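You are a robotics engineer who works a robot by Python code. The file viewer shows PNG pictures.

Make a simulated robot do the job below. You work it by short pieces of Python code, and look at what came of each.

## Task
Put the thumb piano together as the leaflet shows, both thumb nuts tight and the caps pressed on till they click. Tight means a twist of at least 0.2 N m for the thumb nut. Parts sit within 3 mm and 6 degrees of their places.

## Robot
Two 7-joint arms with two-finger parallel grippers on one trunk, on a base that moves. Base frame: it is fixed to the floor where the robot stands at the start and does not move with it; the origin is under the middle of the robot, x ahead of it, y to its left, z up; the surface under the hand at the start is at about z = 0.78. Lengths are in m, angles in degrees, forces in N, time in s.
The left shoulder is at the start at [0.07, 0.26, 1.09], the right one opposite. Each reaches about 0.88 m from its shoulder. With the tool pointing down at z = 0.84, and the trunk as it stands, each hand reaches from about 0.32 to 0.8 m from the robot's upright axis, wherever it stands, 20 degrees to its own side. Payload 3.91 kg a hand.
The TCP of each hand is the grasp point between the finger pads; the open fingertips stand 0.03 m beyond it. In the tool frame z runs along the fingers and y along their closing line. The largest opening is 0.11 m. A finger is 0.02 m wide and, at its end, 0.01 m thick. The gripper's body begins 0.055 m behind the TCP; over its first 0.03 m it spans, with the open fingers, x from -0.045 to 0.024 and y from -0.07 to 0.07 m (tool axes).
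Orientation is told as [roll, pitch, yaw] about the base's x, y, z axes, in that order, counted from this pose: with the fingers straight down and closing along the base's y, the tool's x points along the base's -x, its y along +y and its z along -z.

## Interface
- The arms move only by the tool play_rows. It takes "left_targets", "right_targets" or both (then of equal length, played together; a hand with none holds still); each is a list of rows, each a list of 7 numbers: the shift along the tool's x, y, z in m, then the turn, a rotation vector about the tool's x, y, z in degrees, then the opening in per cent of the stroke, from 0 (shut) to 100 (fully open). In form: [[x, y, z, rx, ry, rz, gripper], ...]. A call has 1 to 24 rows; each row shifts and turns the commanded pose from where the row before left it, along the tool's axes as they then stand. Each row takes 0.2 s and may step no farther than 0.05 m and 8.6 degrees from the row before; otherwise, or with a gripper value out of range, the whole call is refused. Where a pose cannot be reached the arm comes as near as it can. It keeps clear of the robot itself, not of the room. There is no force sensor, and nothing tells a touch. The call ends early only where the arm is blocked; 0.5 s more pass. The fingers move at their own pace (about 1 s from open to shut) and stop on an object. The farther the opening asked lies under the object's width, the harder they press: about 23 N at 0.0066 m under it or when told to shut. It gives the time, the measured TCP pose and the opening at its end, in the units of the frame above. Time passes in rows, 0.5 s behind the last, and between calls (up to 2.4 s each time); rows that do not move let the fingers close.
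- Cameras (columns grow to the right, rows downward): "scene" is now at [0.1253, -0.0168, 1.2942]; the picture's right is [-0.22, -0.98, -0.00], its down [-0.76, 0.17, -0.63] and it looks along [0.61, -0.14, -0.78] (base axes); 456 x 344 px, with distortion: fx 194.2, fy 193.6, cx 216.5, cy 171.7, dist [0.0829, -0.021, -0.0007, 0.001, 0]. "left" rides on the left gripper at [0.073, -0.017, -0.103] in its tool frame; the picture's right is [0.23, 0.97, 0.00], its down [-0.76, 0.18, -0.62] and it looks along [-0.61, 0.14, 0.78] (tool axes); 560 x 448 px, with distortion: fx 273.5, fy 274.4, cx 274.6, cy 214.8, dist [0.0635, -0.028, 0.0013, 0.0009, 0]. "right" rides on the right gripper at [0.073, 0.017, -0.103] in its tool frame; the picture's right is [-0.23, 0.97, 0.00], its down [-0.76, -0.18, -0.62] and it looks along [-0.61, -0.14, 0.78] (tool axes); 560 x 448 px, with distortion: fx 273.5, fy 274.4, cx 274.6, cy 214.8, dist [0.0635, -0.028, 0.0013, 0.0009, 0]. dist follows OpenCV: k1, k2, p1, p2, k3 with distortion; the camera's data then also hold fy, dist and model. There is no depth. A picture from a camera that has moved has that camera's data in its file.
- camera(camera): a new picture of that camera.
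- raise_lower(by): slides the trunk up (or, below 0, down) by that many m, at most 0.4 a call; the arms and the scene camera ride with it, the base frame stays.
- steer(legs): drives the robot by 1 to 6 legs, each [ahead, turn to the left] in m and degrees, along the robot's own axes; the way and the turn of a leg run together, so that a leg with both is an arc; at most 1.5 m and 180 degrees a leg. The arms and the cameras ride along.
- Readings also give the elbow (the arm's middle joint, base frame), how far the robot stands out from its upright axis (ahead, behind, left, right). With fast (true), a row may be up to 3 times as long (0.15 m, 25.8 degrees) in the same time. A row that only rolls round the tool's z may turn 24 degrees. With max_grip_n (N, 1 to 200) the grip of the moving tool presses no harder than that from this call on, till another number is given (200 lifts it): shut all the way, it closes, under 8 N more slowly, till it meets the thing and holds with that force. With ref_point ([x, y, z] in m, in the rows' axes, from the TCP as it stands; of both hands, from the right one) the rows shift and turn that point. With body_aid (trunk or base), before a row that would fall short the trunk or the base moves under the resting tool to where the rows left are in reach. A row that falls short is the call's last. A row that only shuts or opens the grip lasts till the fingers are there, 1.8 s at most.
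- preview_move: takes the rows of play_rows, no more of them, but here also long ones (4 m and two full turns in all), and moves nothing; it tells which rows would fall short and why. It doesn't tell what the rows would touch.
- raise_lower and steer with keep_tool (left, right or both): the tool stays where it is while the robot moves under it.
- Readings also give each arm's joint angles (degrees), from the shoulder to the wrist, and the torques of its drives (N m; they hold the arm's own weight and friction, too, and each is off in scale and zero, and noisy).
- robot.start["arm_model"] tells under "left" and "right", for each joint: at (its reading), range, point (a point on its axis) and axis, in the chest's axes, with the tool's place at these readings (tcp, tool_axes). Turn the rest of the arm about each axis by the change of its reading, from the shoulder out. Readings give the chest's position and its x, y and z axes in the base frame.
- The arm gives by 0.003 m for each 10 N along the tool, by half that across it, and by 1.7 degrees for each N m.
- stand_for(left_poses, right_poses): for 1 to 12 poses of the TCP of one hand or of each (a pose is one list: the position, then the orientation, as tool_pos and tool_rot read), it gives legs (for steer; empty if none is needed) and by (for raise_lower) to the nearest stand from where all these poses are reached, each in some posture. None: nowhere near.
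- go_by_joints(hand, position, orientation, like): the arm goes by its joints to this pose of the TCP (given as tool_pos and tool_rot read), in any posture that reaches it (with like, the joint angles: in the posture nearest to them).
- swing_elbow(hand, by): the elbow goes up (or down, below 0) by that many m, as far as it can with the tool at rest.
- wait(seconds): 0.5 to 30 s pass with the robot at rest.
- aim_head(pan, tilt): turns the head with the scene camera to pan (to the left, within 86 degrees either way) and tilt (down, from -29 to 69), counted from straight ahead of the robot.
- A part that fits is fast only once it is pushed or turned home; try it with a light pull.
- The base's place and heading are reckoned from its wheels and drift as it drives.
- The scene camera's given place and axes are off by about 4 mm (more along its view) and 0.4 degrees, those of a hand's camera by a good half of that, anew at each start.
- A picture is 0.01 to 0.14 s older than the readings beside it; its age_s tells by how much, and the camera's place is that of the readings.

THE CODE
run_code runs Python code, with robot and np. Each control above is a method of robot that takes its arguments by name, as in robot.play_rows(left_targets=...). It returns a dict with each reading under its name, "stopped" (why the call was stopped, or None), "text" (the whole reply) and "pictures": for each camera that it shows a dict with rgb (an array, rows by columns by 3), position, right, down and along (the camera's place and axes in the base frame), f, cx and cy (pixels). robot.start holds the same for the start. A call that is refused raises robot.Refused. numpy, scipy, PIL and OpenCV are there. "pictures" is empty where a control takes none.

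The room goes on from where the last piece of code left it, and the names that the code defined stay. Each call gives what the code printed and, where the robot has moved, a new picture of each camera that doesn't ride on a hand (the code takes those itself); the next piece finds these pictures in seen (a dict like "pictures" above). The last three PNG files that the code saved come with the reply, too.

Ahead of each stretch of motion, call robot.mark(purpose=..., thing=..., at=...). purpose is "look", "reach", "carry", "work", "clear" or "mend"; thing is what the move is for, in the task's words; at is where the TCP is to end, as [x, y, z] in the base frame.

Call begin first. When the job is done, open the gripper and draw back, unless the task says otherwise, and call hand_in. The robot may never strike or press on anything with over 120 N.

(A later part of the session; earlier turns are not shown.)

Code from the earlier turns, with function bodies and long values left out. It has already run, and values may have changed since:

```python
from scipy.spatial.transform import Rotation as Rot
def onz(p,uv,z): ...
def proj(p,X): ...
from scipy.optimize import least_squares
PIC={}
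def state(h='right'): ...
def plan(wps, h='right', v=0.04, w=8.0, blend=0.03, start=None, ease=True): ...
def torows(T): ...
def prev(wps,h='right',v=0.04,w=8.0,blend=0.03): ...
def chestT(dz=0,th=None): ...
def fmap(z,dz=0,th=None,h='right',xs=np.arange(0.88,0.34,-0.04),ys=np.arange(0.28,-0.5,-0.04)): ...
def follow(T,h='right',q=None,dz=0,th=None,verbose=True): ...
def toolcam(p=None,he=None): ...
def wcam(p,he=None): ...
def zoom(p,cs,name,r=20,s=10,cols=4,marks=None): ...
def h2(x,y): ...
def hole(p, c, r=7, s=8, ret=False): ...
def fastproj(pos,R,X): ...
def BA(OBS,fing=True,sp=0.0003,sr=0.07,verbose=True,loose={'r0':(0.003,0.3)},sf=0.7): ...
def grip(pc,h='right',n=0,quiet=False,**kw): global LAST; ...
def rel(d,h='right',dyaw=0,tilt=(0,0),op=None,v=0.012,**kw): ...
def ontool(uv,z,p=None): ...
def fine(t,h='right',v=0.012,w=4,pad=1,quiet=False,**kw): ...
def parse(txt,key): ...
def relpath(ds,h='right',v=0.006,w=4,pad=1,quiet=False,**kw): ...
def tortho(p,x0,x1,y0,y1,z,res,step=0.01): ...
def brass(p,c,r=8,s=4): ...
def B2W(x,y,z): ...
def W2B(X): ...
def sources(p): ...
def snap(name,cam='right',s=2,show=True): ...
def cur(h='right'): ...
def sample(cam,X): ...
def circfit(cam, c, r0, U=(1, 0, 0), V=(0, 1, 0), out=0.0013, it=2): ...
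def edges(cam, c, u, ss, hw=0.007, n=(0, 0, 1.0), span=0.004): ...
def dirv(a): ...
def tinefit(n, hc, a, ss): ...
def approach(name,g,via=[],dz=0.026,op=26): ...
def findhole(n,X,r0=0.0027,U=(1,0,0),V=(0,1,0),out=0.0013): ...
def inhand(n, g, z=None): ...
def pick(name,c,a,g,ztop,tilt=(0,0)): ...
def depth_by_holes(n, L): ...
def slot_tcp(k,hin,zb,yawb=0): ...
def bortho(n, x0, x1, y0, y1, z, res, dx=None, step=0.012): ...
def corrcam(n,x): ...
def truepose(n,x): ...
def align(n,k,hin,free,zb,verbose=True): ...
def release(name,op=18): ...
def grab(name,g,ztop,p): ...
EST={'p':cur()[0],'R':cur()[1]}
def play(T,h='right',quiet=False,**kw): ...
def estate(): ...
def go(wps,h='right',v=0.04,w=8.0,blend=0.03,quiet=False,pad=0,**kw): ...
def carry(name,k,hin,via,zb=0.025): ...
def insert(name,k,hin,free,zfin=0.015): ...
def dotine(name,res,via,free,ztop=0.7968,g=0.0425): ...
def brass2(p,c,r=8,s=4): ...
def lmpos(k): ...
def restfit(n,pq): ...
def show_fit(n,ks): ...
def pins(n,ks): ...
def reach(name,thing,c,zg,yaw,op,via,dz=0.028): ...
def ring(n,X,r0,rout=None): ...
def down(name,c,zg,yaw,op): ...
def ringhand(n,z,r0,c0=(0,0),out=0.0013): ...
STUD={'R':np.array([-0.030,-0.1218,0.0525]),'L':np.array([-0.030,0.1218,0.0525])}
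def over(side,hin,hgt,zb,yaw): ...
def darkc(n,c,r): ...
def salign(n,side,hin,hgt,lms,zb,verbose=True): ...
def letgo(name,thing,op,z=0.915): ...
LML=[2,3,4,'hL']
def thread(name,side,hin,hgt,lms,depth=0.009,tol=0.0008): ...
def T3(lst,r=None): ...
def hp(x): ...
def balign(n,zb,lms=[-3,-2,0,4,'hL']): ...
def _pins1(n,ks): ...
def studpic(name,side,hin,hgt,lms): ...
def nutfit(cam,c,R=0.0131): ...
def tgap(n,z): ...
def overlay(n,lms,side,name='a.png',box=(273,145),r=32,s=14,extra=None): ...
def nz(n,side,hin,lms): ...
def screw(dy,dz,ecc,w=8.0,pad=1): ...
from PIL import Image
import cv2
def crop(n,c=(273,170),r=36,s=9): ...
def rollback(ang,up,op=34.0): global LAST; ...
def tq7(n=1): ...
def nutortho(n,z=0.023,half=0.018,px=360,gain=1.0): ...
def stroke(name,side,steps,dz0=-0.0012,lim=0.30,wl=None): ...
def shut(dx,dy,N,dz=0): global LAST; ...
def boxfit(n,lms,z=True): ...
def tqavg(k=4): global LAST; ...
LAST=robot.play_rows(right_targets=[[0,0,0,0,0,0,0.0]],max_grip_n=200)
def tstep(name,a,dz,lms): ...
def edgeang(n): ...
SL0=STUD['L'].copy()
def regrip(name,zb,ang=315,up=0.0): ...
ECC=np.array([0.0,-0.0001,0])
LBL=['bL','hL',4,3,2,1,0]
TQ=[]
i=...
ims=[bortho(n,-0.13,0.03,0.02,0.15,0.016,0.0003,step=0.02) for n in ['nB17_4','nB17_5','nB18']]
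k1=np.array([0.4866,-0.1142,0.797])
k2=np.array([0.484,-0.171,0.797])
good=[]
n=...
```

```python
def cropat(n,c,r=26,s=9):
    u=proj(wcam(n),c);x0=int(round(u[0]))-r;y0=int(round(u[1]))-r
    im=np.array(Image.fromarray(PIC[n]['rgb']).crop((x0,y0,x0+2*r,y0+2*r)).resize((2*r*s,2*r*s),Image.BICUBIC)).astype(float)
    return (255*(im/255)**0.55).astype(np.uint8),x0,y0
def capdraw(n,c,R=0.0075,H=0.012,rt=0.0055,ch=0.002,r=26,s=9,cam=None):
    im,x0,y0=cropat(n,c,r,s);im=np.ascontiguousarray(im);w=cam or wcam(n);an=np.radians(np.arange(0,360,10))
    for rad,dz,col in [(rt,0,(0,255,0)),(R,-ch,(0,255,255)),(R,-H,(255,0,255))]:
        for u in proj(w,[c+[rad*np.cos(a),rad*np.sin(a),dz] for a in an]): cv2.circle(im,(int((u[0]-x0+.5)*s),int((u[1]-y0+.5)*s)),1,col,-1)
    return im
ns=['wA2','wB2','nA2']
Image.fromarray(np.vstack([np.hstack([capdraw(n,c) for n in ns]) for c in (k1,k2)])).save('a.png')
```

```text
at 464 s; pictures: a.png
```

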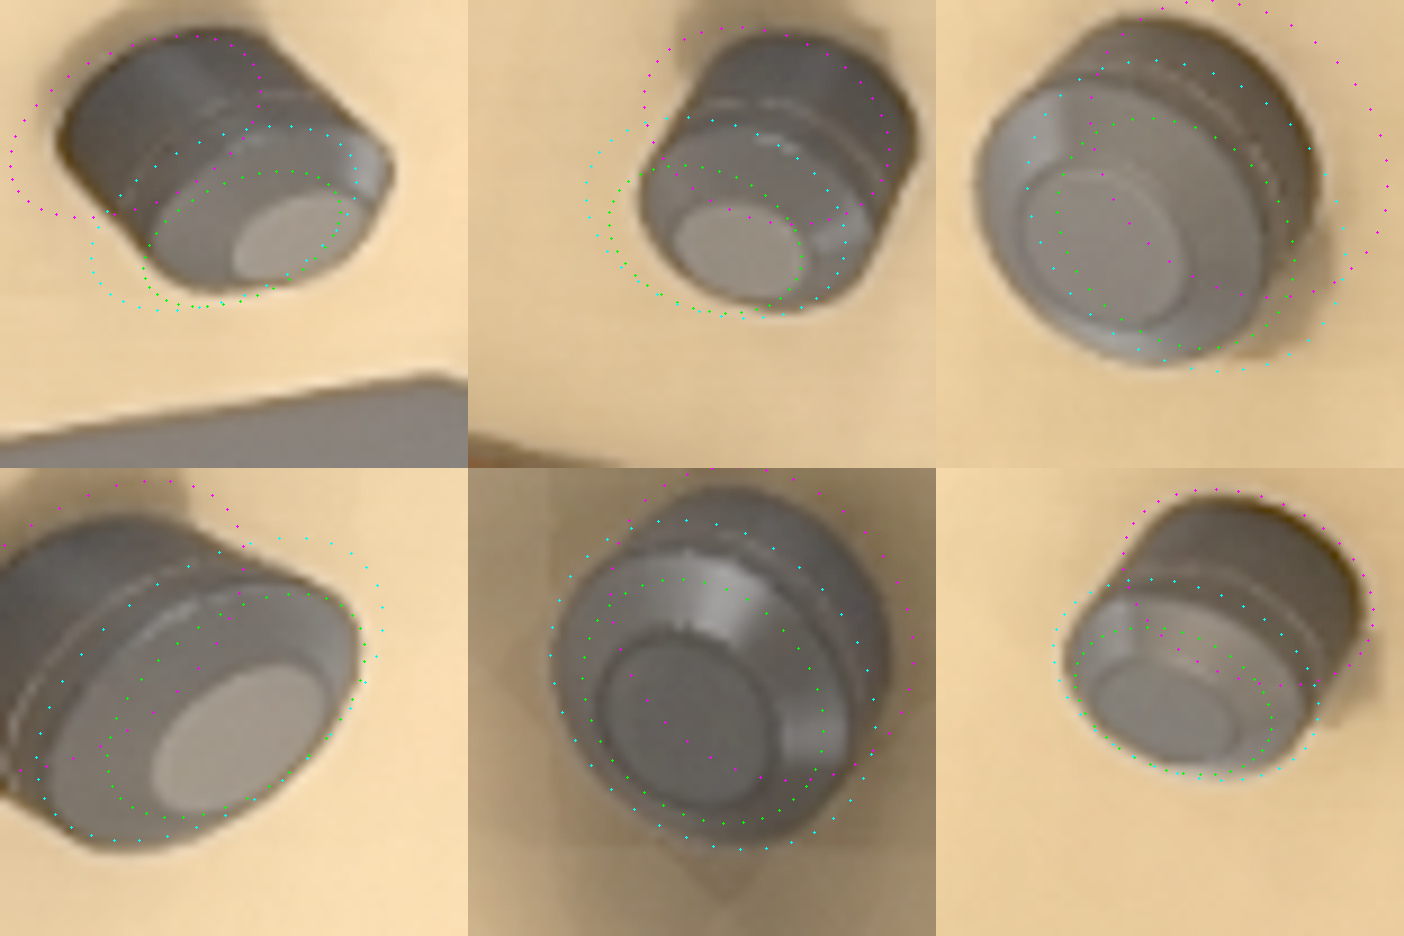

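```python
obs={0:[(298,236),(270,252),(168,247)],1:[(238,270),(218,250),(227,244)]}
K=[]
for j,c in enumerate((k1,k2)):
    uvs=[]
    for n,(a,b) in zip(ns,obs[j]):
        _,x0,y0=cropat(n,c);uvs.append((x0+a/9-0.5,y0+b/9-0.5))
    s=least_squares(lambda X:np.concatenate([proj(wcam(n),X)-uv for n,uv in zip(ns,uvs)]),c);print(s.x,s.fun.round(2));K.append(s.x)
Image.fromarray(np.vstack([np.hstack([capdraw(n,c,R=0.007,H=0.0135,rt=0.0038,ch=0.0025) for n in ns]) for c in K])).save('a.png')
```

```text
[ 0.4843 -0.1155  0.7987] [ 0.59 -0.21  0.21  0.13  0.71  0.07]
[ 0.4844 -0.1704  0.7984] [ 0.52 -0.67  0.04  0.62  1.18  0.14]
at 464 s; pictures: a.png
```

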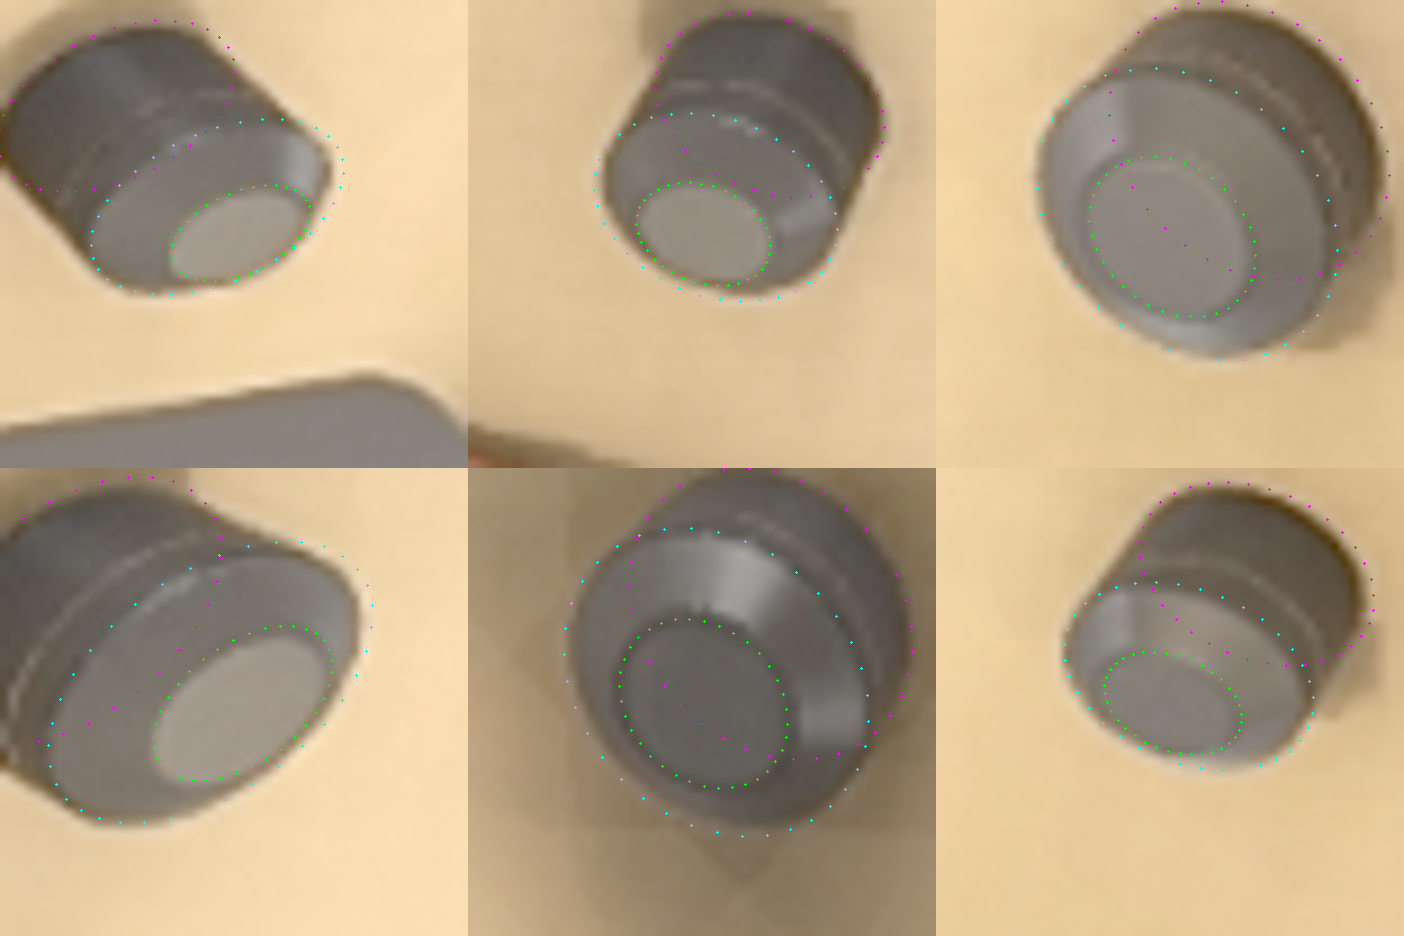

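```python
k1=np.array([0.4843,-0.1155,0.7985]);k2=np.array([0.4844,-0.1704,0.7985]);ZC=0.8193
s=state();robot.mark(purpose='clear',thing='thumb nut',at=[s[0],s[1],0.915])
grip(34,quiet=True)
p,R=cur();EST['p']=p.copy();EST['R']=R.copy();s=estate()
wp=[[s[0],s[1],0.937,s[3]-4,0,0,34],[0.57,-0.02,0.93,105,0,0,27],[k1[0],k1[1],ZC+0.06,92,0,0,27],[k1[0],k1[1],ZC+0.028]]
print(plan(wp,blend=0.022,start=s)[:4].round(4))
r=prev(wp,blend=0.022)
if 'every row' in r['text']:
    robot.mark(purpose='reach',thing='cap',at=[k1[0],k1[1],ZC])
    go(wp,blend=0.022,pad=1);p=snap('kA1')
    Image.fromarray(capdraw('kA1',k1,R=0.0068,H=0.0137,rt=0.00375,ch=0.0027,r=22,s=14)).save('a.png')
```

```text
[[  0.6302   0.2259   0.8836 137.8997  -0.2753  -0.1555  34.    ]
 [  0.6302   0.2259   0.9054 136.2703  -0.1632  -0.0922  34.    ]
 [  0.6263   0.2099   0.9361 132.0454  -0.0022  -0.0012  33.5433]
 [  0.6169   0.1715   0.9355 127.502    0.       0.      32.4504]]
13 every row is in reach
t 468.3 pos [0.4832, -0.1134, 0.846] rot [-0.4, -0.2, 91.7] w 0.0294 q [61.3, 81.0, -112.9, 129.6, -48.2, -34.1, 84.9] elb [0.5742, -0.2931, 1.2482] chestz 1.298 tq [6.08, 6.19, 6.43, 5.04, -0.22, 0.4, 0.05]
at 468 s; pictures: scene, kA1.png, a.png
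```

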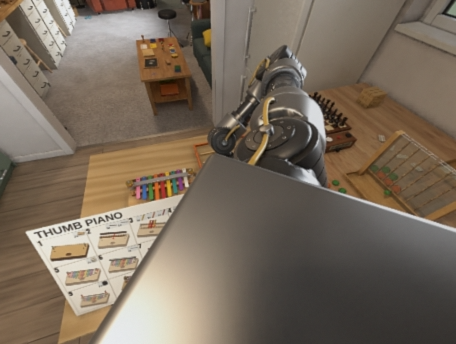

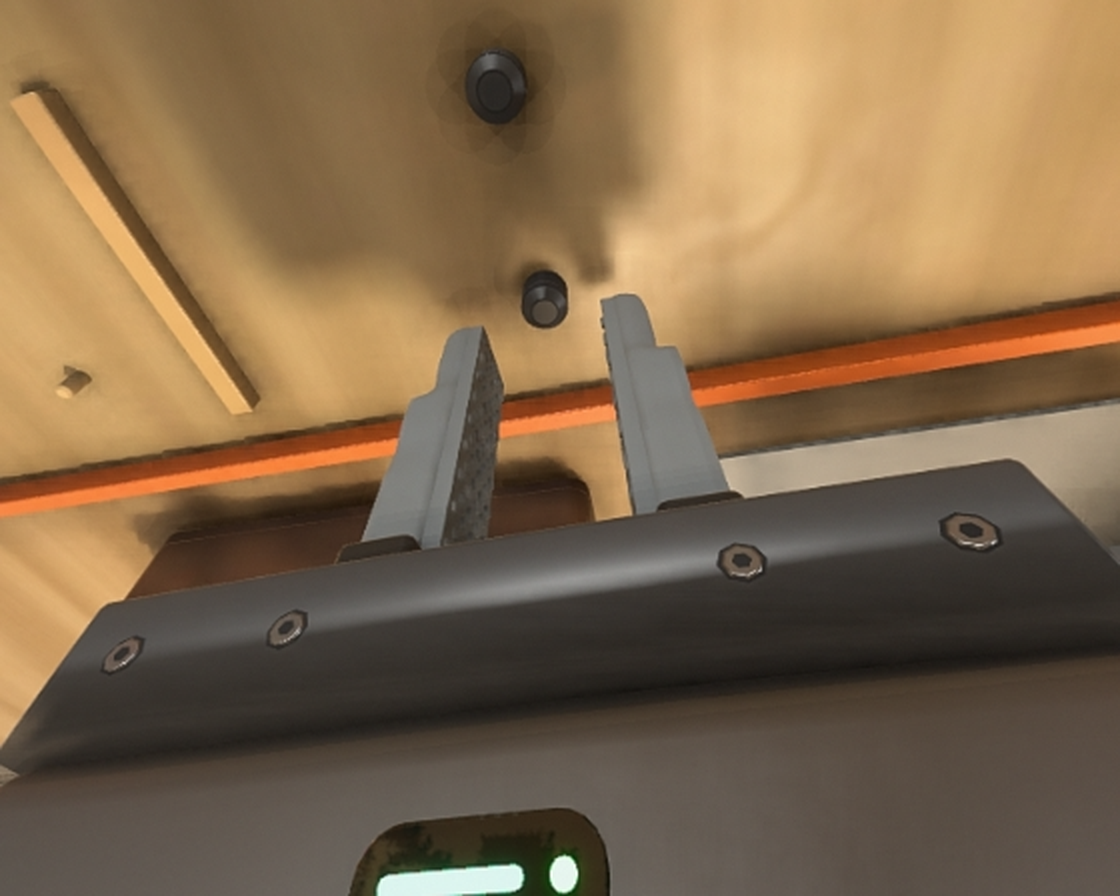

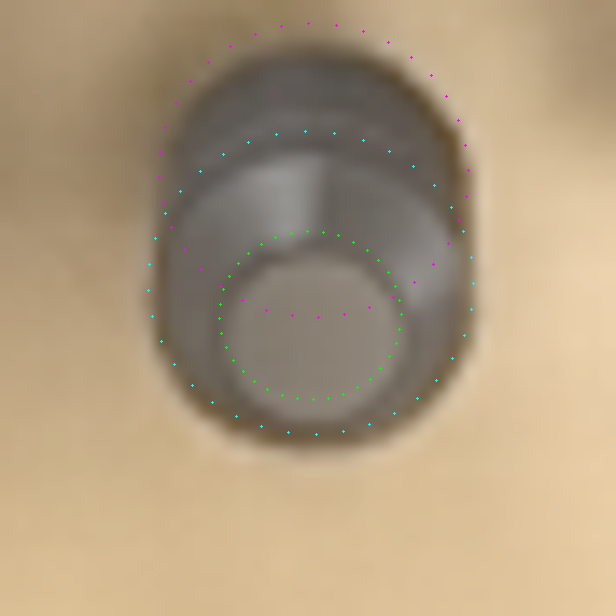

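```python
_,x0,y0=cropat('kA1',k1,22,14);c=onz(wcam('kA1'),(x0+312/14-.5,y0+336/14-.5),0.7985);c=np.array(c).ravel();print(c)
k1b=0.7*c+0.3*k1
p=down('kA',k1b,ZC,92,26)
def capt(n,h,r=22,s=14,c0=(273,178)):
    x0=c0[0]-r;y0=c0[1]-r
    im=np.array(Image.fromarray(PIC[n]['rgb']).crop((x0,y0,x0+2*r,y0+2*r)).resize((2*r*s,2*r*s),Image.BICUBIC)).astype(float)
    im=np.ascontiguousarray((255*(im/255)**0.55).astype(np.uint8));an=np.radians(np.arange(0,360,10))
    for rad,dz,col in [(0.00375,0,(0,255,0)),(0.0068,0.0027,(0,255,255)),(0.0068,0.0137,(255,0,255))]:
        for u in proj(toolcam(),[h+[rad*np.cos(a),rad*np.sin(a),dz] for a in an]): cv2.circle(im,(int((u[0]-x0+.5)*s),int((u[1]-y0+.5)*s)),1,col,-1)
    return im
Image.fromarray(capt('kA2',np.array([0,-0.0004,p['tp'][2]-0.7985]))).save('a.png')
```

```text
[ 0.4844 -0.1146  0.7985]
at grasp [ 0.4847 -0.1163  0.8182] [ 0.26  0.09 91.69] err [ 0.3 -1.4 -1.1] tq [5.86, 5.64, 5.58, 4.45, -0.06, 0.35, 0.14]
at 470 s; pictures: scene, a.png
```

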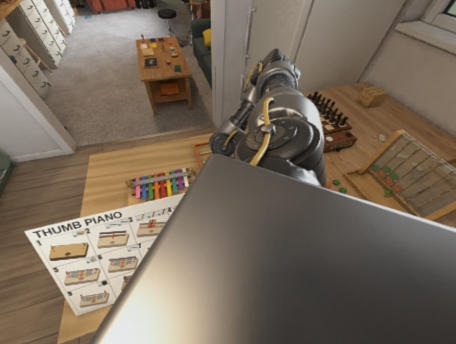

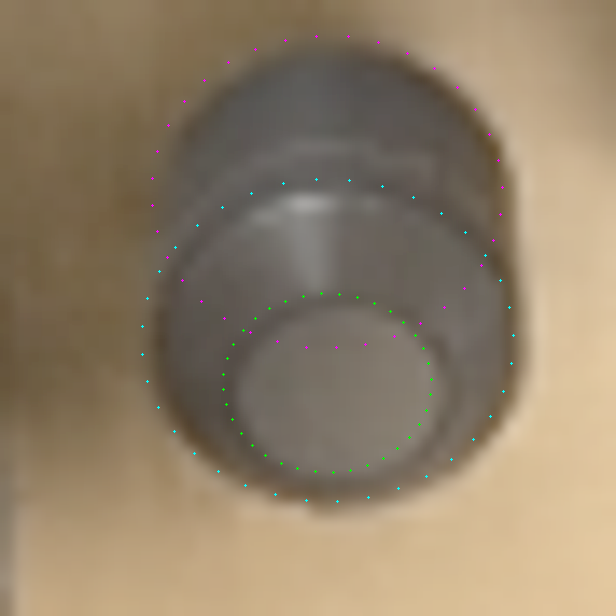

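```python
grip(0,n=1)
p=snap('kA3',show=False);print(p['tp'])
zt=0.5*(p['tp'][2]+PIC['kA2']['tp'][2])-0.7985
Image.fromarray(capt('kA3',np.array([-0.0003,-0.0003,zt]))).save('a.png');print(zt)
```

```text
t 470.5 pos [0.4846, -0.1155, 0.8192] rot [0.4, 0.0, 92.0] w 0.0132 q [63.3, 78.5, -119.8, 125.3, -41.9, -33.2, 81.4] elb [0.5799, -0.2779, 1.2345] chestz 1.2944 tq [6.03, 5.39, 5.11, 4.33, -0.19, 0.36, 0.15]  
[ 0.4851 -0.1152  0.8189]
0.020021416792809443
at 471 s; pictures: scene, a.png
```

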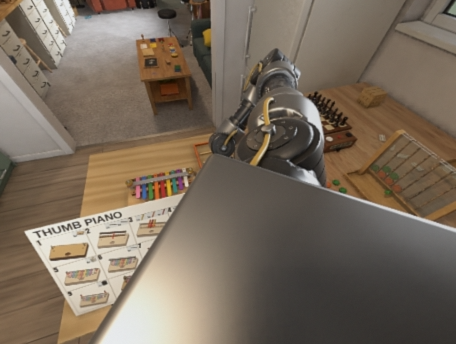

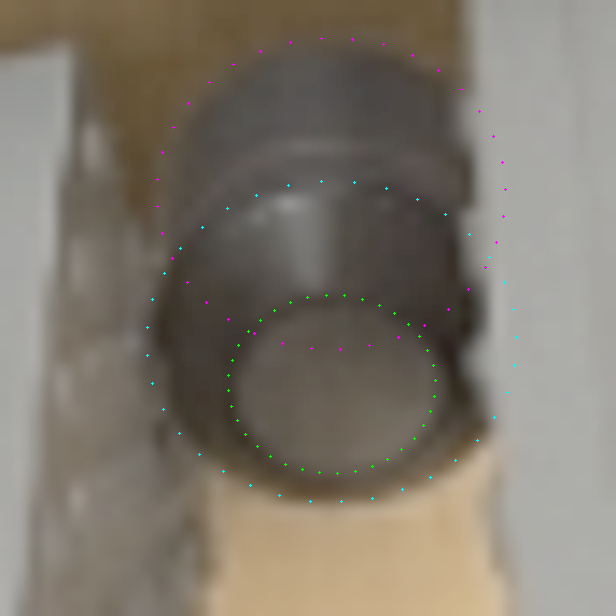

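```python
hin=np.array([-0.0004,-0.0002,0.0200]);HC=0.0137
STUD['L']=SL0.copy()
X=over('L',hin,HC,0.0735,89)
robot.mark(purpose='carry',thing='cap',at=list(over('L',hin,HC,0.0445,89)[:3]))
s=estate()
wp=[[s[0]+0.004,s[1],0.875,s[3],0,0,0],[0.575,0.0,0.94,90,0,0],[X[0]-0.004,X[1]-0.015,X[2]+0.008,89],X]
r=prev(wp,blend=0.035)
if 'every row' in r['text']:
    go(wp,blend=0.035,pad=1);p=snap('kA4')
    salign('kA4','L',hin,HC,LML,0.0545)
    overlay('kA4',LML,'L',box=(273,158),r=40,s=12,extra=[(0.002,0.0525,(255,0,255)),(0.0035,0.041,(255,255,0))])
    Image.fromarray(capt('kA4',hin)).save('b.png')
```

```text
13 every row is in reach
t 473.7 pos [0.6311, 0.2263, 0.9272] rot [0.0, 0.0, 89.0] w 0.0132 q [87.9, 36.4, -108.9, 78.4, -69.9, 2.3, 93.8] elb [0.6041, 0.0067, 1.2727] chestz 1.2941 tq [19.74, -0.95, 9.81, -0.39, -0.02, 0.34, 0.1]  
kA4 [3, 4, 'hL'] fit [ 1.04 -0.24 -0.08 -0.12] rms 0.16 off [ 1.22  0.07 20.52] zb 73.0 tilt [0.04 0.02] tq [19.74, -0.95, 9.81, -0.39, -0.02, 0.34, 0.1]
kA4 [3, 4, 'hL'] [ 1.04 -0.24 -0.08 -0.12] 0.16
at 474 s; pictures: scene, kA4.png, a.png, b.png
```

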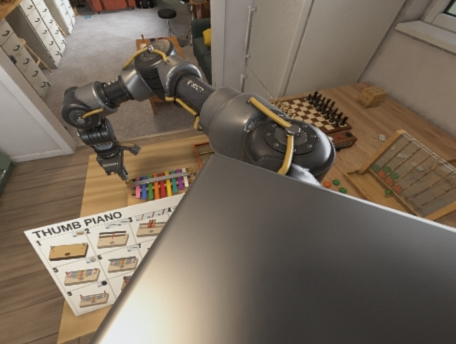

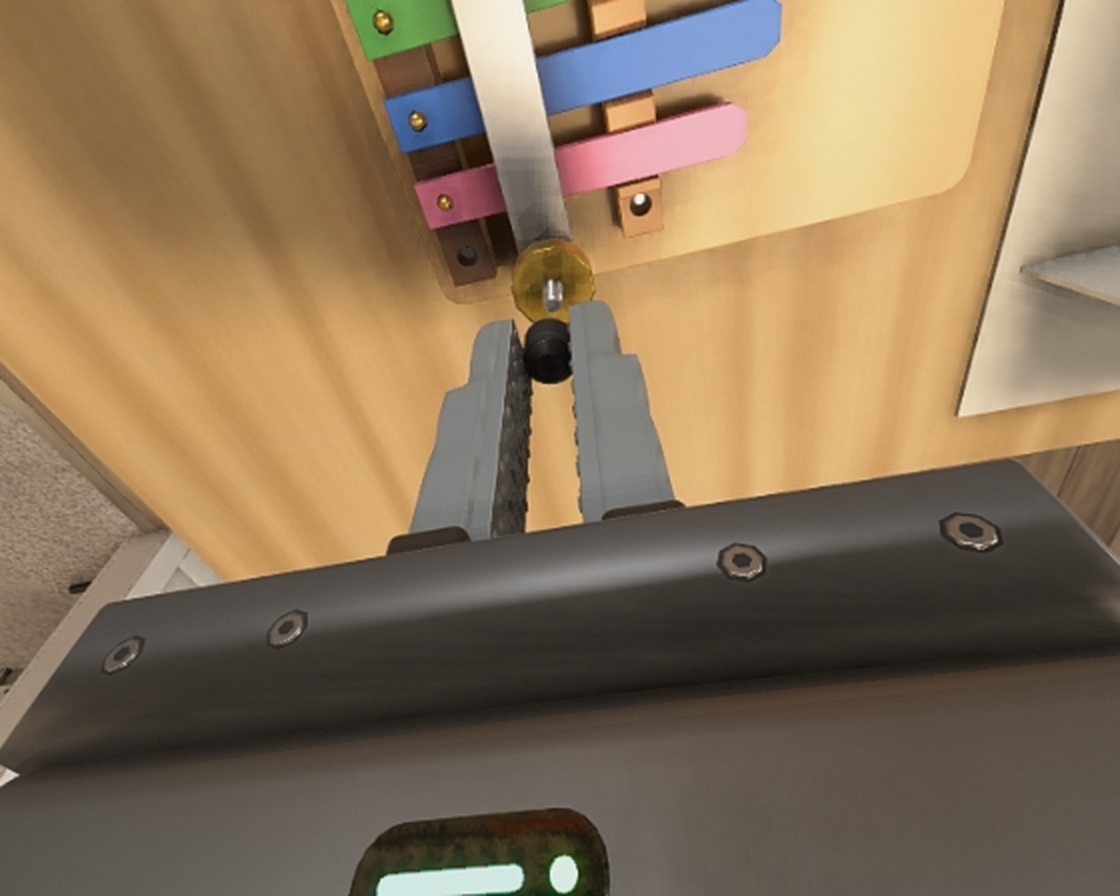

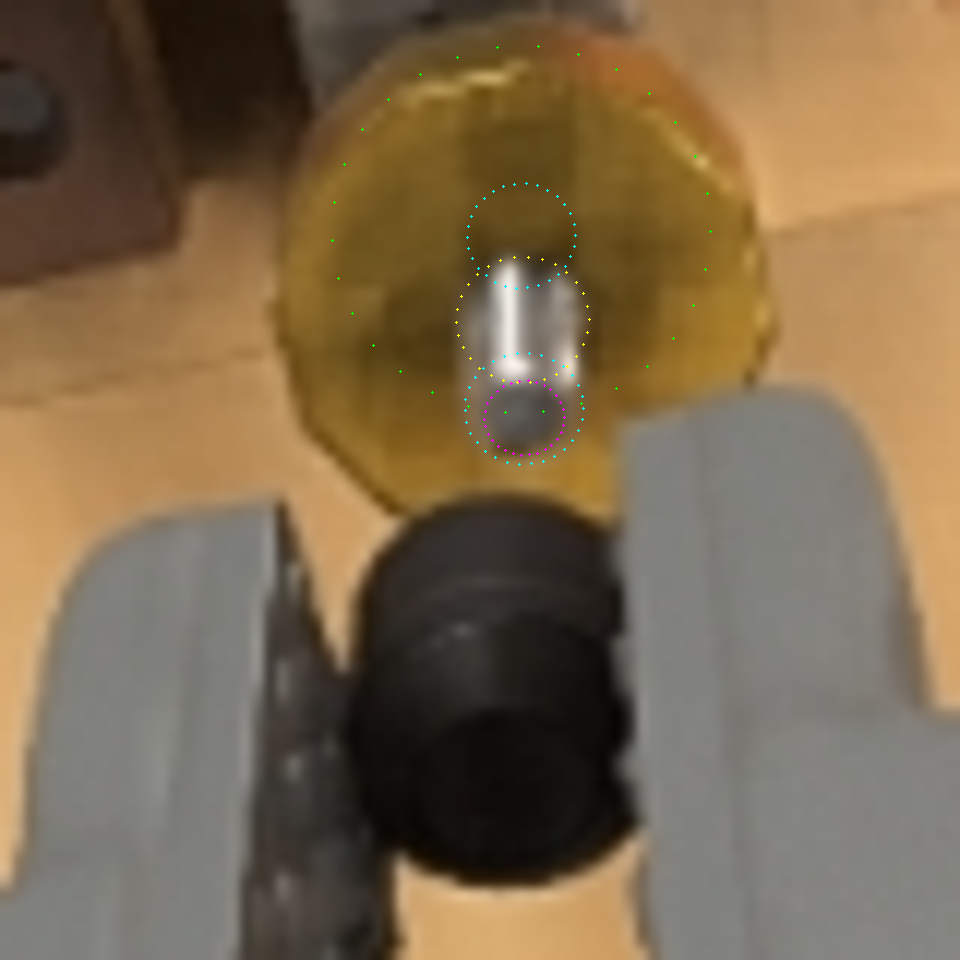

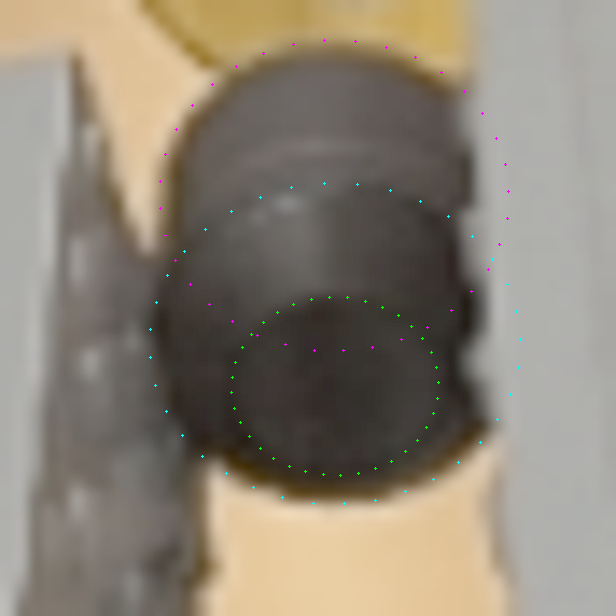

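```python
d=thread('kA','L',hin,HC,LML,depth=0.004)
Image.fromarray(capt('kA6',hin)).save('b.png')
```

```text
kA4 [3, 4, 'hL'] fit [ 1.04 -0.24 -0.08 -0.12] rms 0.16 off [ 1.22  0.07 20.52] zb 73.0 tilt [0.04 0.02] tq [19.74, -0.95, 9.81, -0.39, -0.02, 0.34, 0.1]
kA5a [2, 3, 4, 'hL'] fit [ 0.53  0.27  0.15 -0.13] rms 0.27 off [-0.33  0.43  1.77] zb 54.3 tilt [-0.09  0.05] tq [19.75, -0.94, 9.95, 0.06, -0.13, 0.13, 0.23]
kA6 [2, 3, 4, 'hL'] fit [-0.11 -0.11 -0.18 -0.13] rms 0.21 off [-0.52 -0.19 -3.86] zb 48.6 tilt [-0.   -0.02] tq [19.9, -0.14, 9.98, 0.0, -0.19, 0.34, 0.14]
at 476 s; pictures: scene, kA6.png, a.png, b.png
```

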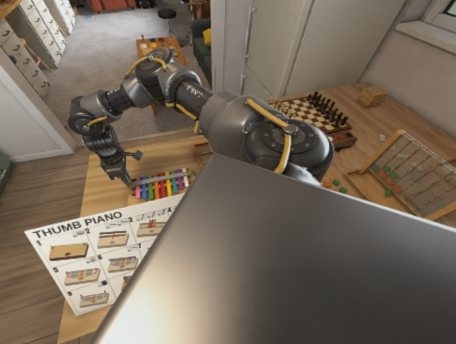

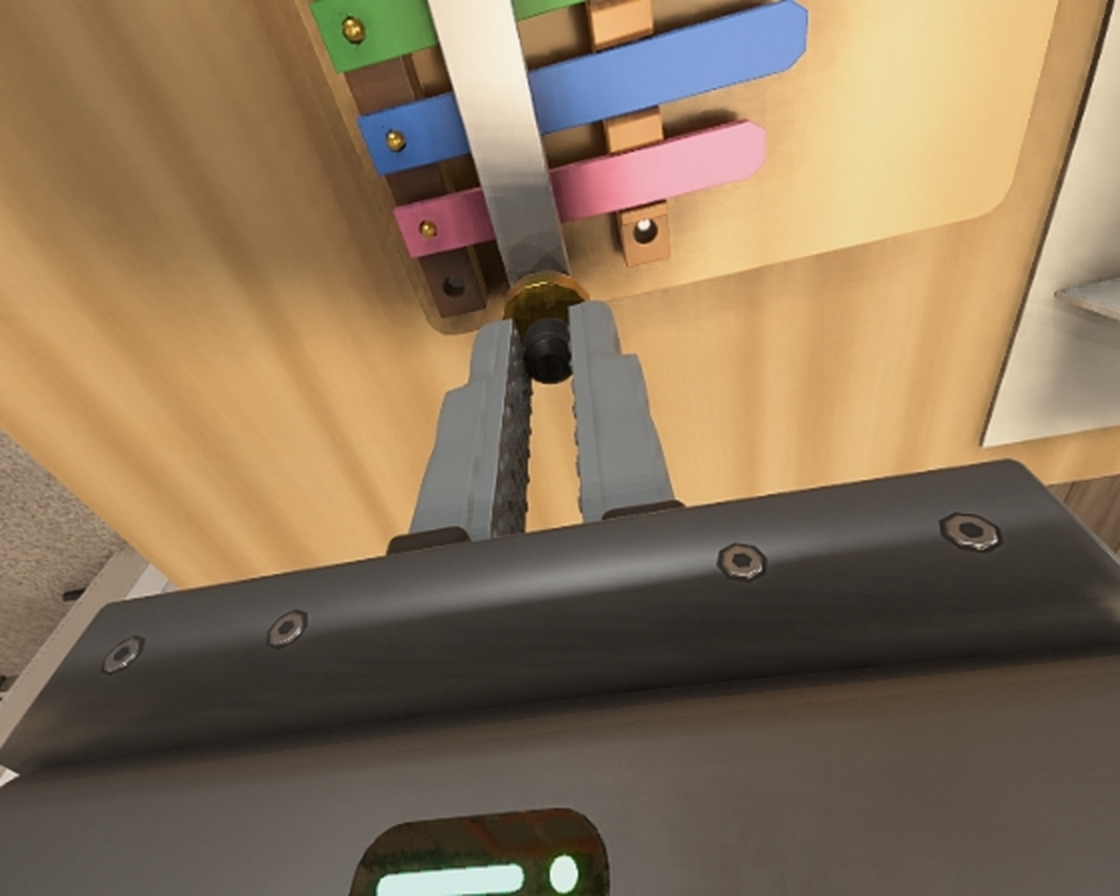

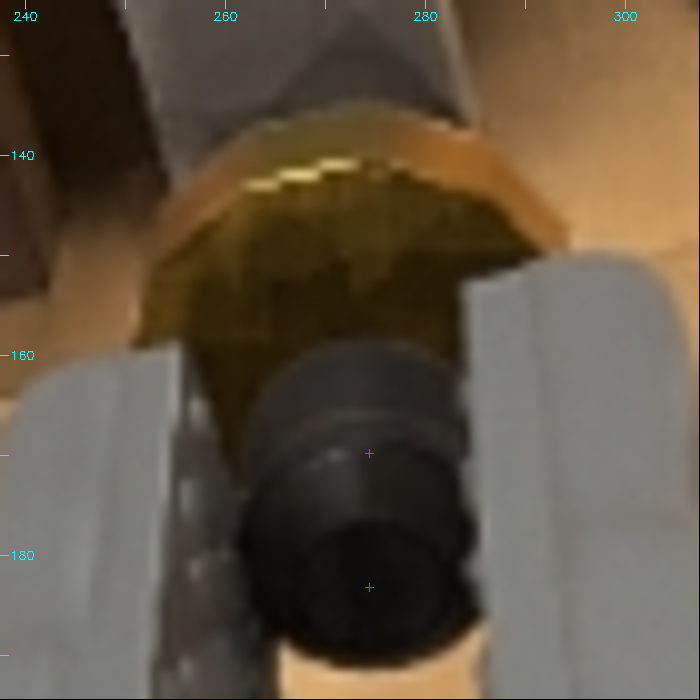

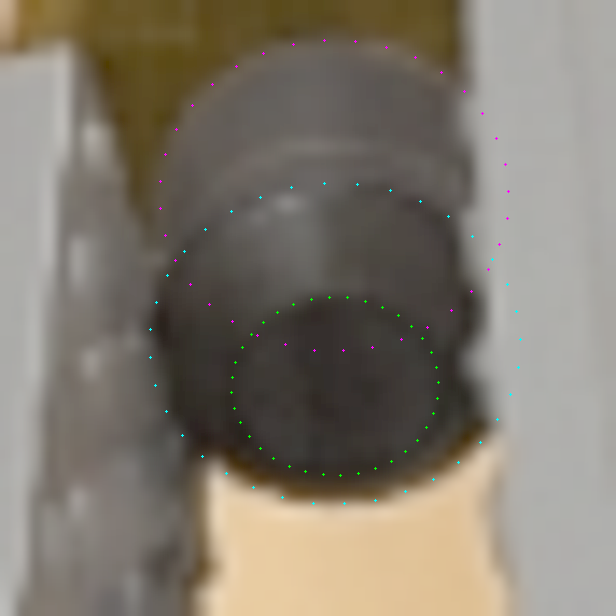

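```python
robot.mark(purpose='work',thing='cap',at=list(over('L',hin,HC,0.0445,89)[:3]))
def capslip(n,ref):
    # vertical shift of the cap's far outline between the fingers
    def edge(n):
        g=PIC[n]['rgb'][184:204,272:278].astype(float).mean((1,2));t=0.5*(g[:3].mean()+g[-3:].mean());i=np.argmax(g>t)
        return 184+i-1+(t-g[i-1])/(g[i]-g[i-1])
    return edge(n)-edge(ref)
CMD=0.0486
def press(name,side,lms,dz,ref,dxy=(0,0),v=0.002):
    global CMD
    relpath([[dxy[0],dxy[1],-dz]],v=v,quiet=True);CMD-=dz
    p=snap(name,show=False);x,e=restfit(name,pins(name,lms));tp,R=truepose(name,x);b=W2B(tp+R@(hin+[0,0,HC]))
    print(name,'cmd %.1f  hand %.1f (fk %.1f)  force~%.0f'%(CMD*1000,b[2]*1000,(b[2]-x[2]/1000)*1000,(b[2]-CMD)/0.0003),'slip px %.2f'%capslip(name,ref),'xy',((b-STUD[side])[:2]*1000).round(1),'w',LAST['right_gripper_width'],LAST['right_joint torques'],LAST['stopped'])
    return b
b=press('kA7','L',LML,0.0036,'kA6',(0.0003,0.0001))
b=press('kA8','L',LML,0.003,'kA6')
Image.fromarray(np.hstack([capt(n,hin,r=26,s=9,c0=(273,172)) for n in ['kA6','kA7','kA8']])).save('a.png')
```

```text
kA7 cmd 45.0  hand 46.4 (fk 46.4)  force~5 slip px 0.01 xy [-0.6 -0.3] w 0.0132 [19.64, -0.65, 9.65, -0.05, 0.03, 0.57, 0.12] None
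kA8 cmd 42.0  hand 46.7 (fk 46.4)  force~16 slip px 0.00 xy [-0.3 -0.2] w 0.0132 [17.29, -1.65, 7.79, 0.54, 0.24, 0.24, 0.11] None
at 477 s; pictures: scene, a.png
```

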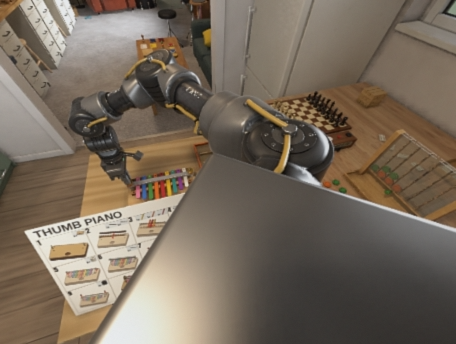

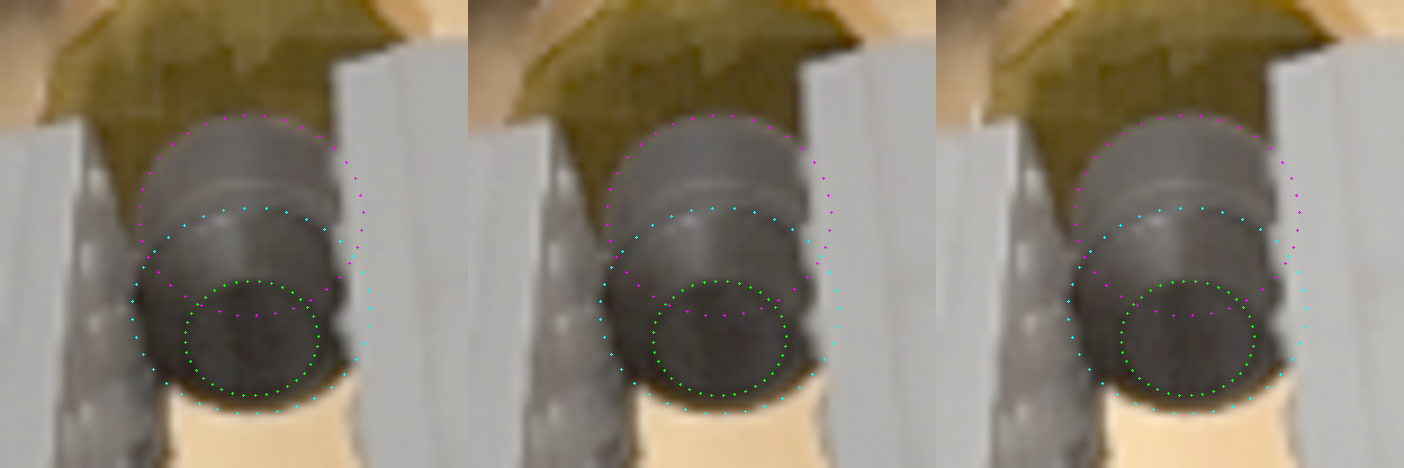

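```python
b=press('kA9','L',LML,0.0025,'kA6')
if b[2]>0.0455: b=press('kA10','L',LML,0.0025,'kA6')
Image.fromarray(np.hstack([capt(n,hin,r=26,s=9,c0=(273,172)) for n in ['kA8','kA9','kA10'] if n in PIC])).save('a.png')
```

```text
kA9 cmd 39.5  hand 45.6 (fk 45.8)  force~20 slip px 0.00 xy [-0.2 -0.7] w 0.0132 [15.65, -1.2, 7.3, 1.24, 0.15, 0.59, 0.15] None
kA10 cmd 37.0  hand 45.3 (fk 45.5)  force~28 slip px 0.00 xy [-0.2 -0.6] w 0.0132 [14.06, -1.8, 6.01, 1.11, 0.68, 0.46, 0.14] None
at 479 s; pictures: scene, a.png
```

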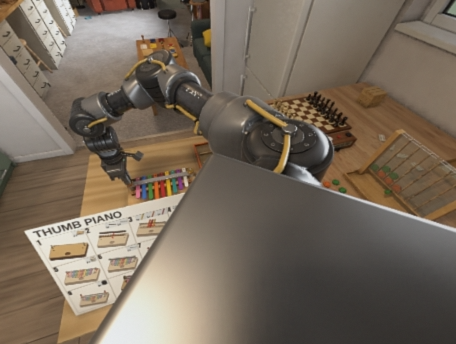

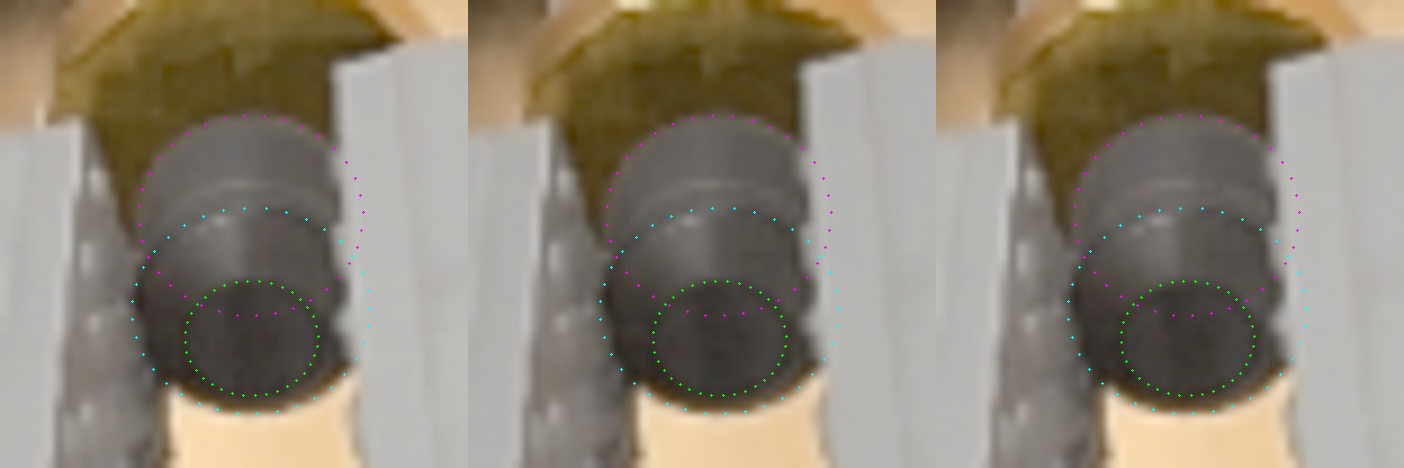

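```python
am=robot.start['arm_model']['right']
print(type(am), am.keys() if hasattr(am,'keys') else len(am))
print(str(am)[:900])
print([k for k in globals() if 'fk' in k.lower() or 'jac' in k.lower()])
```

```text
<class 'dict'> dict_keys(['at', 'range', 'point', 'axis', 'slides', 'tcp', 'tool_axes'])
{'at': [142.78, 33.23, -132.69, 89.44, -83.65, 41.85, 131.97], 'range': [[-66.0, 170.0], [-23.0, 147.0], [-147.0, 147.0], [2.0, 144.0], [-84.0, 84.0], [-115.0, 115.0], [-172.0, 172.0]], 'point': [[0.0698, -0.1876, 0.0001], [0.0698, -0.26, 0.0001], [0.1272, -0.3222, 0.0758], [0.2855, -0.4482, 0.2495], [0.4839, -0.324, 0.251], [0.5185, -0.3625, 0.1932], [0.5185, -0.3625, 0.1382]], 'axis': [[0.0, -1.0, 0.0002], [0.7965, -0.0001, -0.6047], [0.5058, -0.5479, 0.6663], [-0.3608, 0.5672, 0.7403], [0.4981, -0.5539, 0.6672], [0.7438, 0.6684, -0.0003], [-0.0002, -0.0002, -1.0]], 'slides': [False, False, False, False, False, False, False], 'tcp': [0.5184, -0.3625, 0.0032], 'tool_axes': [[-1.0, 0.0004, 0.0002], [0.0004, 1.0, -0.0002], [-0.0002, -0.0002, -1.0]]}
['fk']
at 479 s; pictures: none, as the robot has not moved
```

```python
def jac(r=None):
    r=r or LAST;q=np.radians(np.array(r['right_joint angles'])-am['at']);C=np.array(r['chest axes']).T
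    R=np.eye(3);t=np.zeros(3);P=[];A=[]
    for i in range(7):
        a=R@np.array(am['axis'][i]);p=R@np.array(am['point'][i])+t;P.append(p);A.append(a)
        Ri=Rot.from_rotvec(a/np.linalg.norm(a)*q[i]).as_matrix();R=Ri@R;t=Ri@(t-p)+p
    e=R@np.array(am['tcp'])+t
    return np.array([C@np.cross(a,e-p) for a,p in zip(A,P)]),C@e+r['chest position']
J,e=jac();print(e,J.round(3))
t0=np.array([19.8,-0.6,9.9,0,-0.15,0.27,0.15])
for t in ([19.64,-0.65,9.65,-0.05,0.03,0.57,0.12],[17.29,-1.65,7.79,0.54,0.24,0.24,0.11],[15.65,-1.2,7.3,1.24,0.15,0.59,0.15],[14.06,-1.8,6.01,1.11,0.68,0.46,0.14]):
    print(np.linalg.lstsq(J,np.array(t)-t0,rcond=None)[0].round(1))
```

```text
[0.6311 0.2241 0.8994] [[ 0.253  0.305  0.508]
 [ 0.365 -0.409  0.008]
 [-0.074  0.353  0.229]
 [-0.335  0.018 -0.018]
 [-0.006  0.268  0.001]
 [-0.19  -0.004 -0.001]
 [-0.     0.    -0.   ]]
[-0.   0.1 -0.5]
[-0.6  0.9 -6.1]
[-2.1 -0.7 -7.4]
[ -1.2   0.9 -12.5]
at 479 s; pictures: none, as the robot has not moved
```

```python
def force(t0): return np.linalg.lstsq(jac()[0],np.array(LAST['right_joint torques'])-t0,rcond=None)[0].round(1)
for i in (11,12):
    b=press('kA%d'%i,'L',LML,0.003,'kA6');print('   F',force(t0),LAST['chest position'])
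    if abs(capslip('kA%d'%i,'kA6'))>0.7 or LAST['stopped']: break
Image.fromarray(np.hstack([capt(n,hin,r=32,s=7,c0=(273,166)) for n in ['kA10','kA11','kA12'] if n in PIC])).save('a.png')
```

```text
kA11 cmd 34.0  hand 43.2 (fk 43.5)  force~31 slip px 1.86 xy [-0.2 -0.3] w 0.0132 [12.19, -2.84, 5.29, 0.49, 0.75, 0.56, 0.14] None
   F [ -0.4   2.9 -17.9] [-0.001, -0.0018, 1.2949]
at 480 s; pictures: scene, a.png
```

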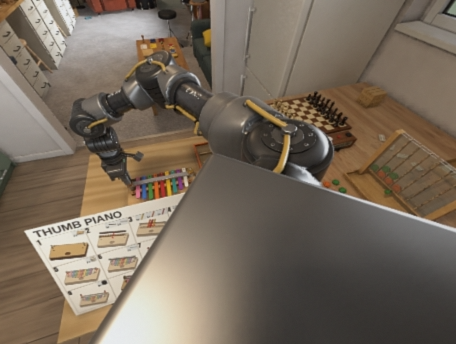

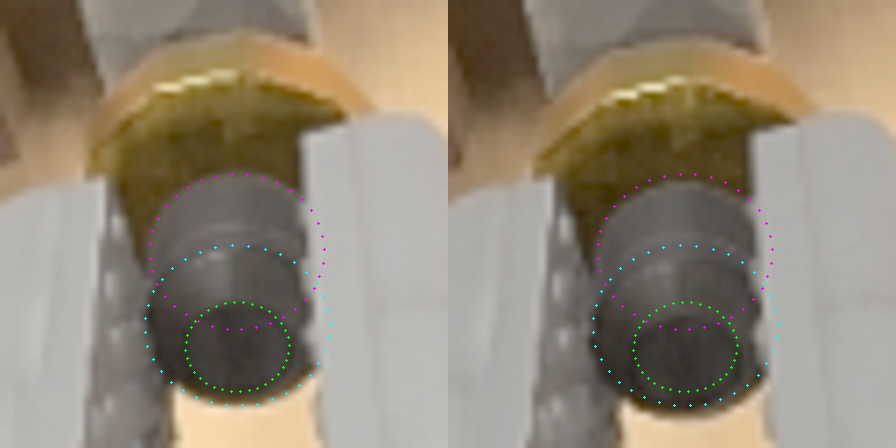

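```python
b=press('kA13','L',LML,-0.0125,'kA6',v=0.004);print('   F',force(t0))
Image.fromarray(np.hstack([capt(n,hin,r=32,s=7,c0=(273,166)) for n in ['kA8','kA11','kA13'] if n in PIC])).save('a.png')
```

```text
kA13 cmd 46.5  hand 44.4 (fk 46.1)  force~-7 slip px 1.93 xy [-0.  -0.6] w 0.0128 [23.14, -1.47, 11.92, -1.0, 0.53, 0.22, 0.03] None
   F [1.8 3.5 3.7]
at 482 s; pictures: scene, a.png
```

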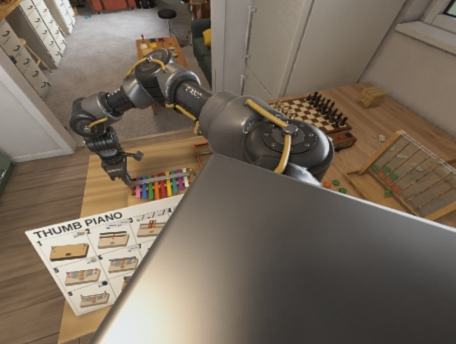

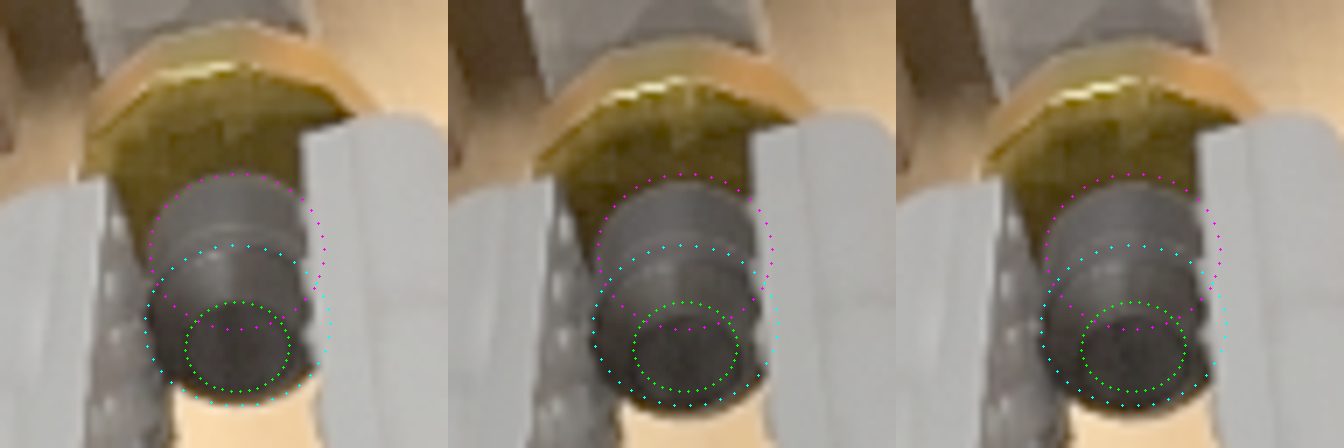

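```python
def shift(n,ref,box):
    x0,y0,x1,y1=box
    a=cv2.cvtColor(PIC[ref]['rgb'],cv2.COLOR_RGB2GRAY).astype(np.float32);b=cv2.cvtColor(PIC[n]['rgb'],cv2.COLOR_RGB2GRAY).astype(np.float32)
    S=8;m=7
    A=cv2.resize(a[y0:y1,x0:x1],None,fx=S,fy=S,interpolation=cv2.INTER_CUBIC);B=cv2.resize(b[y0-m:y1+m,x0-m:x1+m],None,fx=S,fy=S,interpolation=cv2.INTER_CUBIC)
    r=cv2.matchTemplate(B,A,cv2.TM_CCOEFF_NORMED);j,i=np.unravel_index(r.argmax(),r.shape);return np.round([(i/S-m),(j/S-m)],2)
boxes={'nutedge':(262,132,286,146),'pin4':(206,106,222,122),'bL':(314,107,331,124),'pinktip':(368,58,388,86),'leafletbase':(484,210,504,232)}
for n in ['kA6','kA7','kA8','kA9','kA10','kA11','kA13']:
    print(n,'fk %.1f'%((PIC[n]['tp'][2])*1000),'cap %.2f'%capslip(n,'kA6'),{k:tuple(shift(n,'kA7',v)) for k,v in boxes.items()}.__repr__().replace('np.float64',''))
```

```text
kA6 fk 902.7 cap 0.00 {'nutedge': ((-0.25), (-2.0)), 'pin4': ((0.75), (-1.62)), 'bL': ((-0.62), (-1.5)), 'pinktip': ((-1.38), (-1.12)), 'leafletbase': ((-2.38), (0.0))}
kA7 fk 900.3 cap 0.01 {'nutedge': ((0.0), (0.0)), 'pin4': ((0.0), (0.0)), 'bL': ((0.0), (0.0)), 'pinktip': ((0.0), (0.0)), 'leafletbase': ((0.0), (0.0))}
kA8 fk 900.3 cap 0.00 {'nutedge': ((0.38), (-0.12)), 'pin4': ((0.38), (-0.25)), 'bL': ((0.5), (-0.25)), 'pinktip': ((0.5), (-0.5)), 'leafletbase': ((0.5), (-0.12))}
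kA9 fk 899.7 cap 0.00 {'nutedge': ((0.88), (1.25)), 'pin4': ((0.62), (1.12)), 'bL': ((1.12), (0.88)), 'pinktip': ((1.38), (0.75)), 'leafletbase': ((1.5), (0.0))}
kA10 fk 899.4 cap 0.00 {'nutedge': ((1.0), (1.12)), 'pin4': ((0.75), (1.0)), 'bL': ((1.25), (0.88)), 'pinktip': ((1.88), (0.5)), 'leafletbase': ((2.0), (0.0))}
kA11 fk 897.4 cap 1.86 {'nutedge': ((1.12), (2.25)), 'pin4': ((-0.12), (1.62)), 'bL': ((1.75), (1.62)), 'pinktip': ((3.12), (0.62)), 'leafletbase': ((3.88), (-0.12))}
kA13 fk 900.0 cap 1.93 {'nutedge': ((1.12), (2.38)), 'pin4': ((0.25), (1.88)), 'bL': ((1.75), (2.62)), 'pinktip': ((2.75), (2.12)), 'leafletbase': ((2.38), (-0.12))}
at 482 s; pictures: none, as the robot has not moved
```

```python
relpath([[0,0,-0.003]],v=0.003,quiet=True,pad=0)
s=state();robot.mark(purpose='clear',thing='cap',at=[s[0],s[1],0.93])
grip(27,quiet=True)
p=snap('kA14',show=False)
p,R=cur();EST['p']=p.copy();EST['R']=R.copy();s=estate()
wp=[[s[0],s[1],0.945,s[3]+2,0,0,27],[0.565,-0.04,0.935,115,0,0,27],[k2[0],k2[1],ZC+0.06,128,0,0,27],[k2[0],k2[1],ZC+0.028]]
print(plan(wp,blend=0.02,start=s)[:4].round(4))
r=prev(wp,blend=0.02)
if 'every row' in r['text']:
    robot.mark(purpose='reach',thing='cap',at=[k2[0],k2[1],ZC])
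    go(wp,blend=0.02,pad=1);p=snap('kB1')
    Image.fromarray(capdraw('kB1',k2,R=0.0068,H=0.0137,rt=0.00375,ch=0.0027,r=22,s=14)).save('a.png')
    zoom('kA14',[(273,165)],'b.png',r=45,s=8)
```

```text
[[ 0.6317  0.2254  0.8991 89.0549  0.1127 -0.0013 27.    ]
 [ 0.6317  0.2254  0.9209 90.0035  0.0592 -0.0007 27.    ]
 [ 0.626   0.2028  0.9441 93.0966  0.      0.     27.    ]
 [ 0.6164  0.1645  0.9427 96.5545  0.      0.     27.    ]]
14 every row is in reach
t 486.7 pos [0.4808, -0.1716, 0.847] rot [-0.2, 0.0, 127.9] w 0.0301 q [71.9, 90.6, -129.2, 129.2, -39.4, -32.1, 35.6] elb [0.5411, -0.343, 1.2683] chestz 1.2959 tq [3.81, 3.85, 5.99, 4.23, -0.29, 0.28, 0.2]
at 487 s; pictures: scene, kB1.png, a.png, b.png
```

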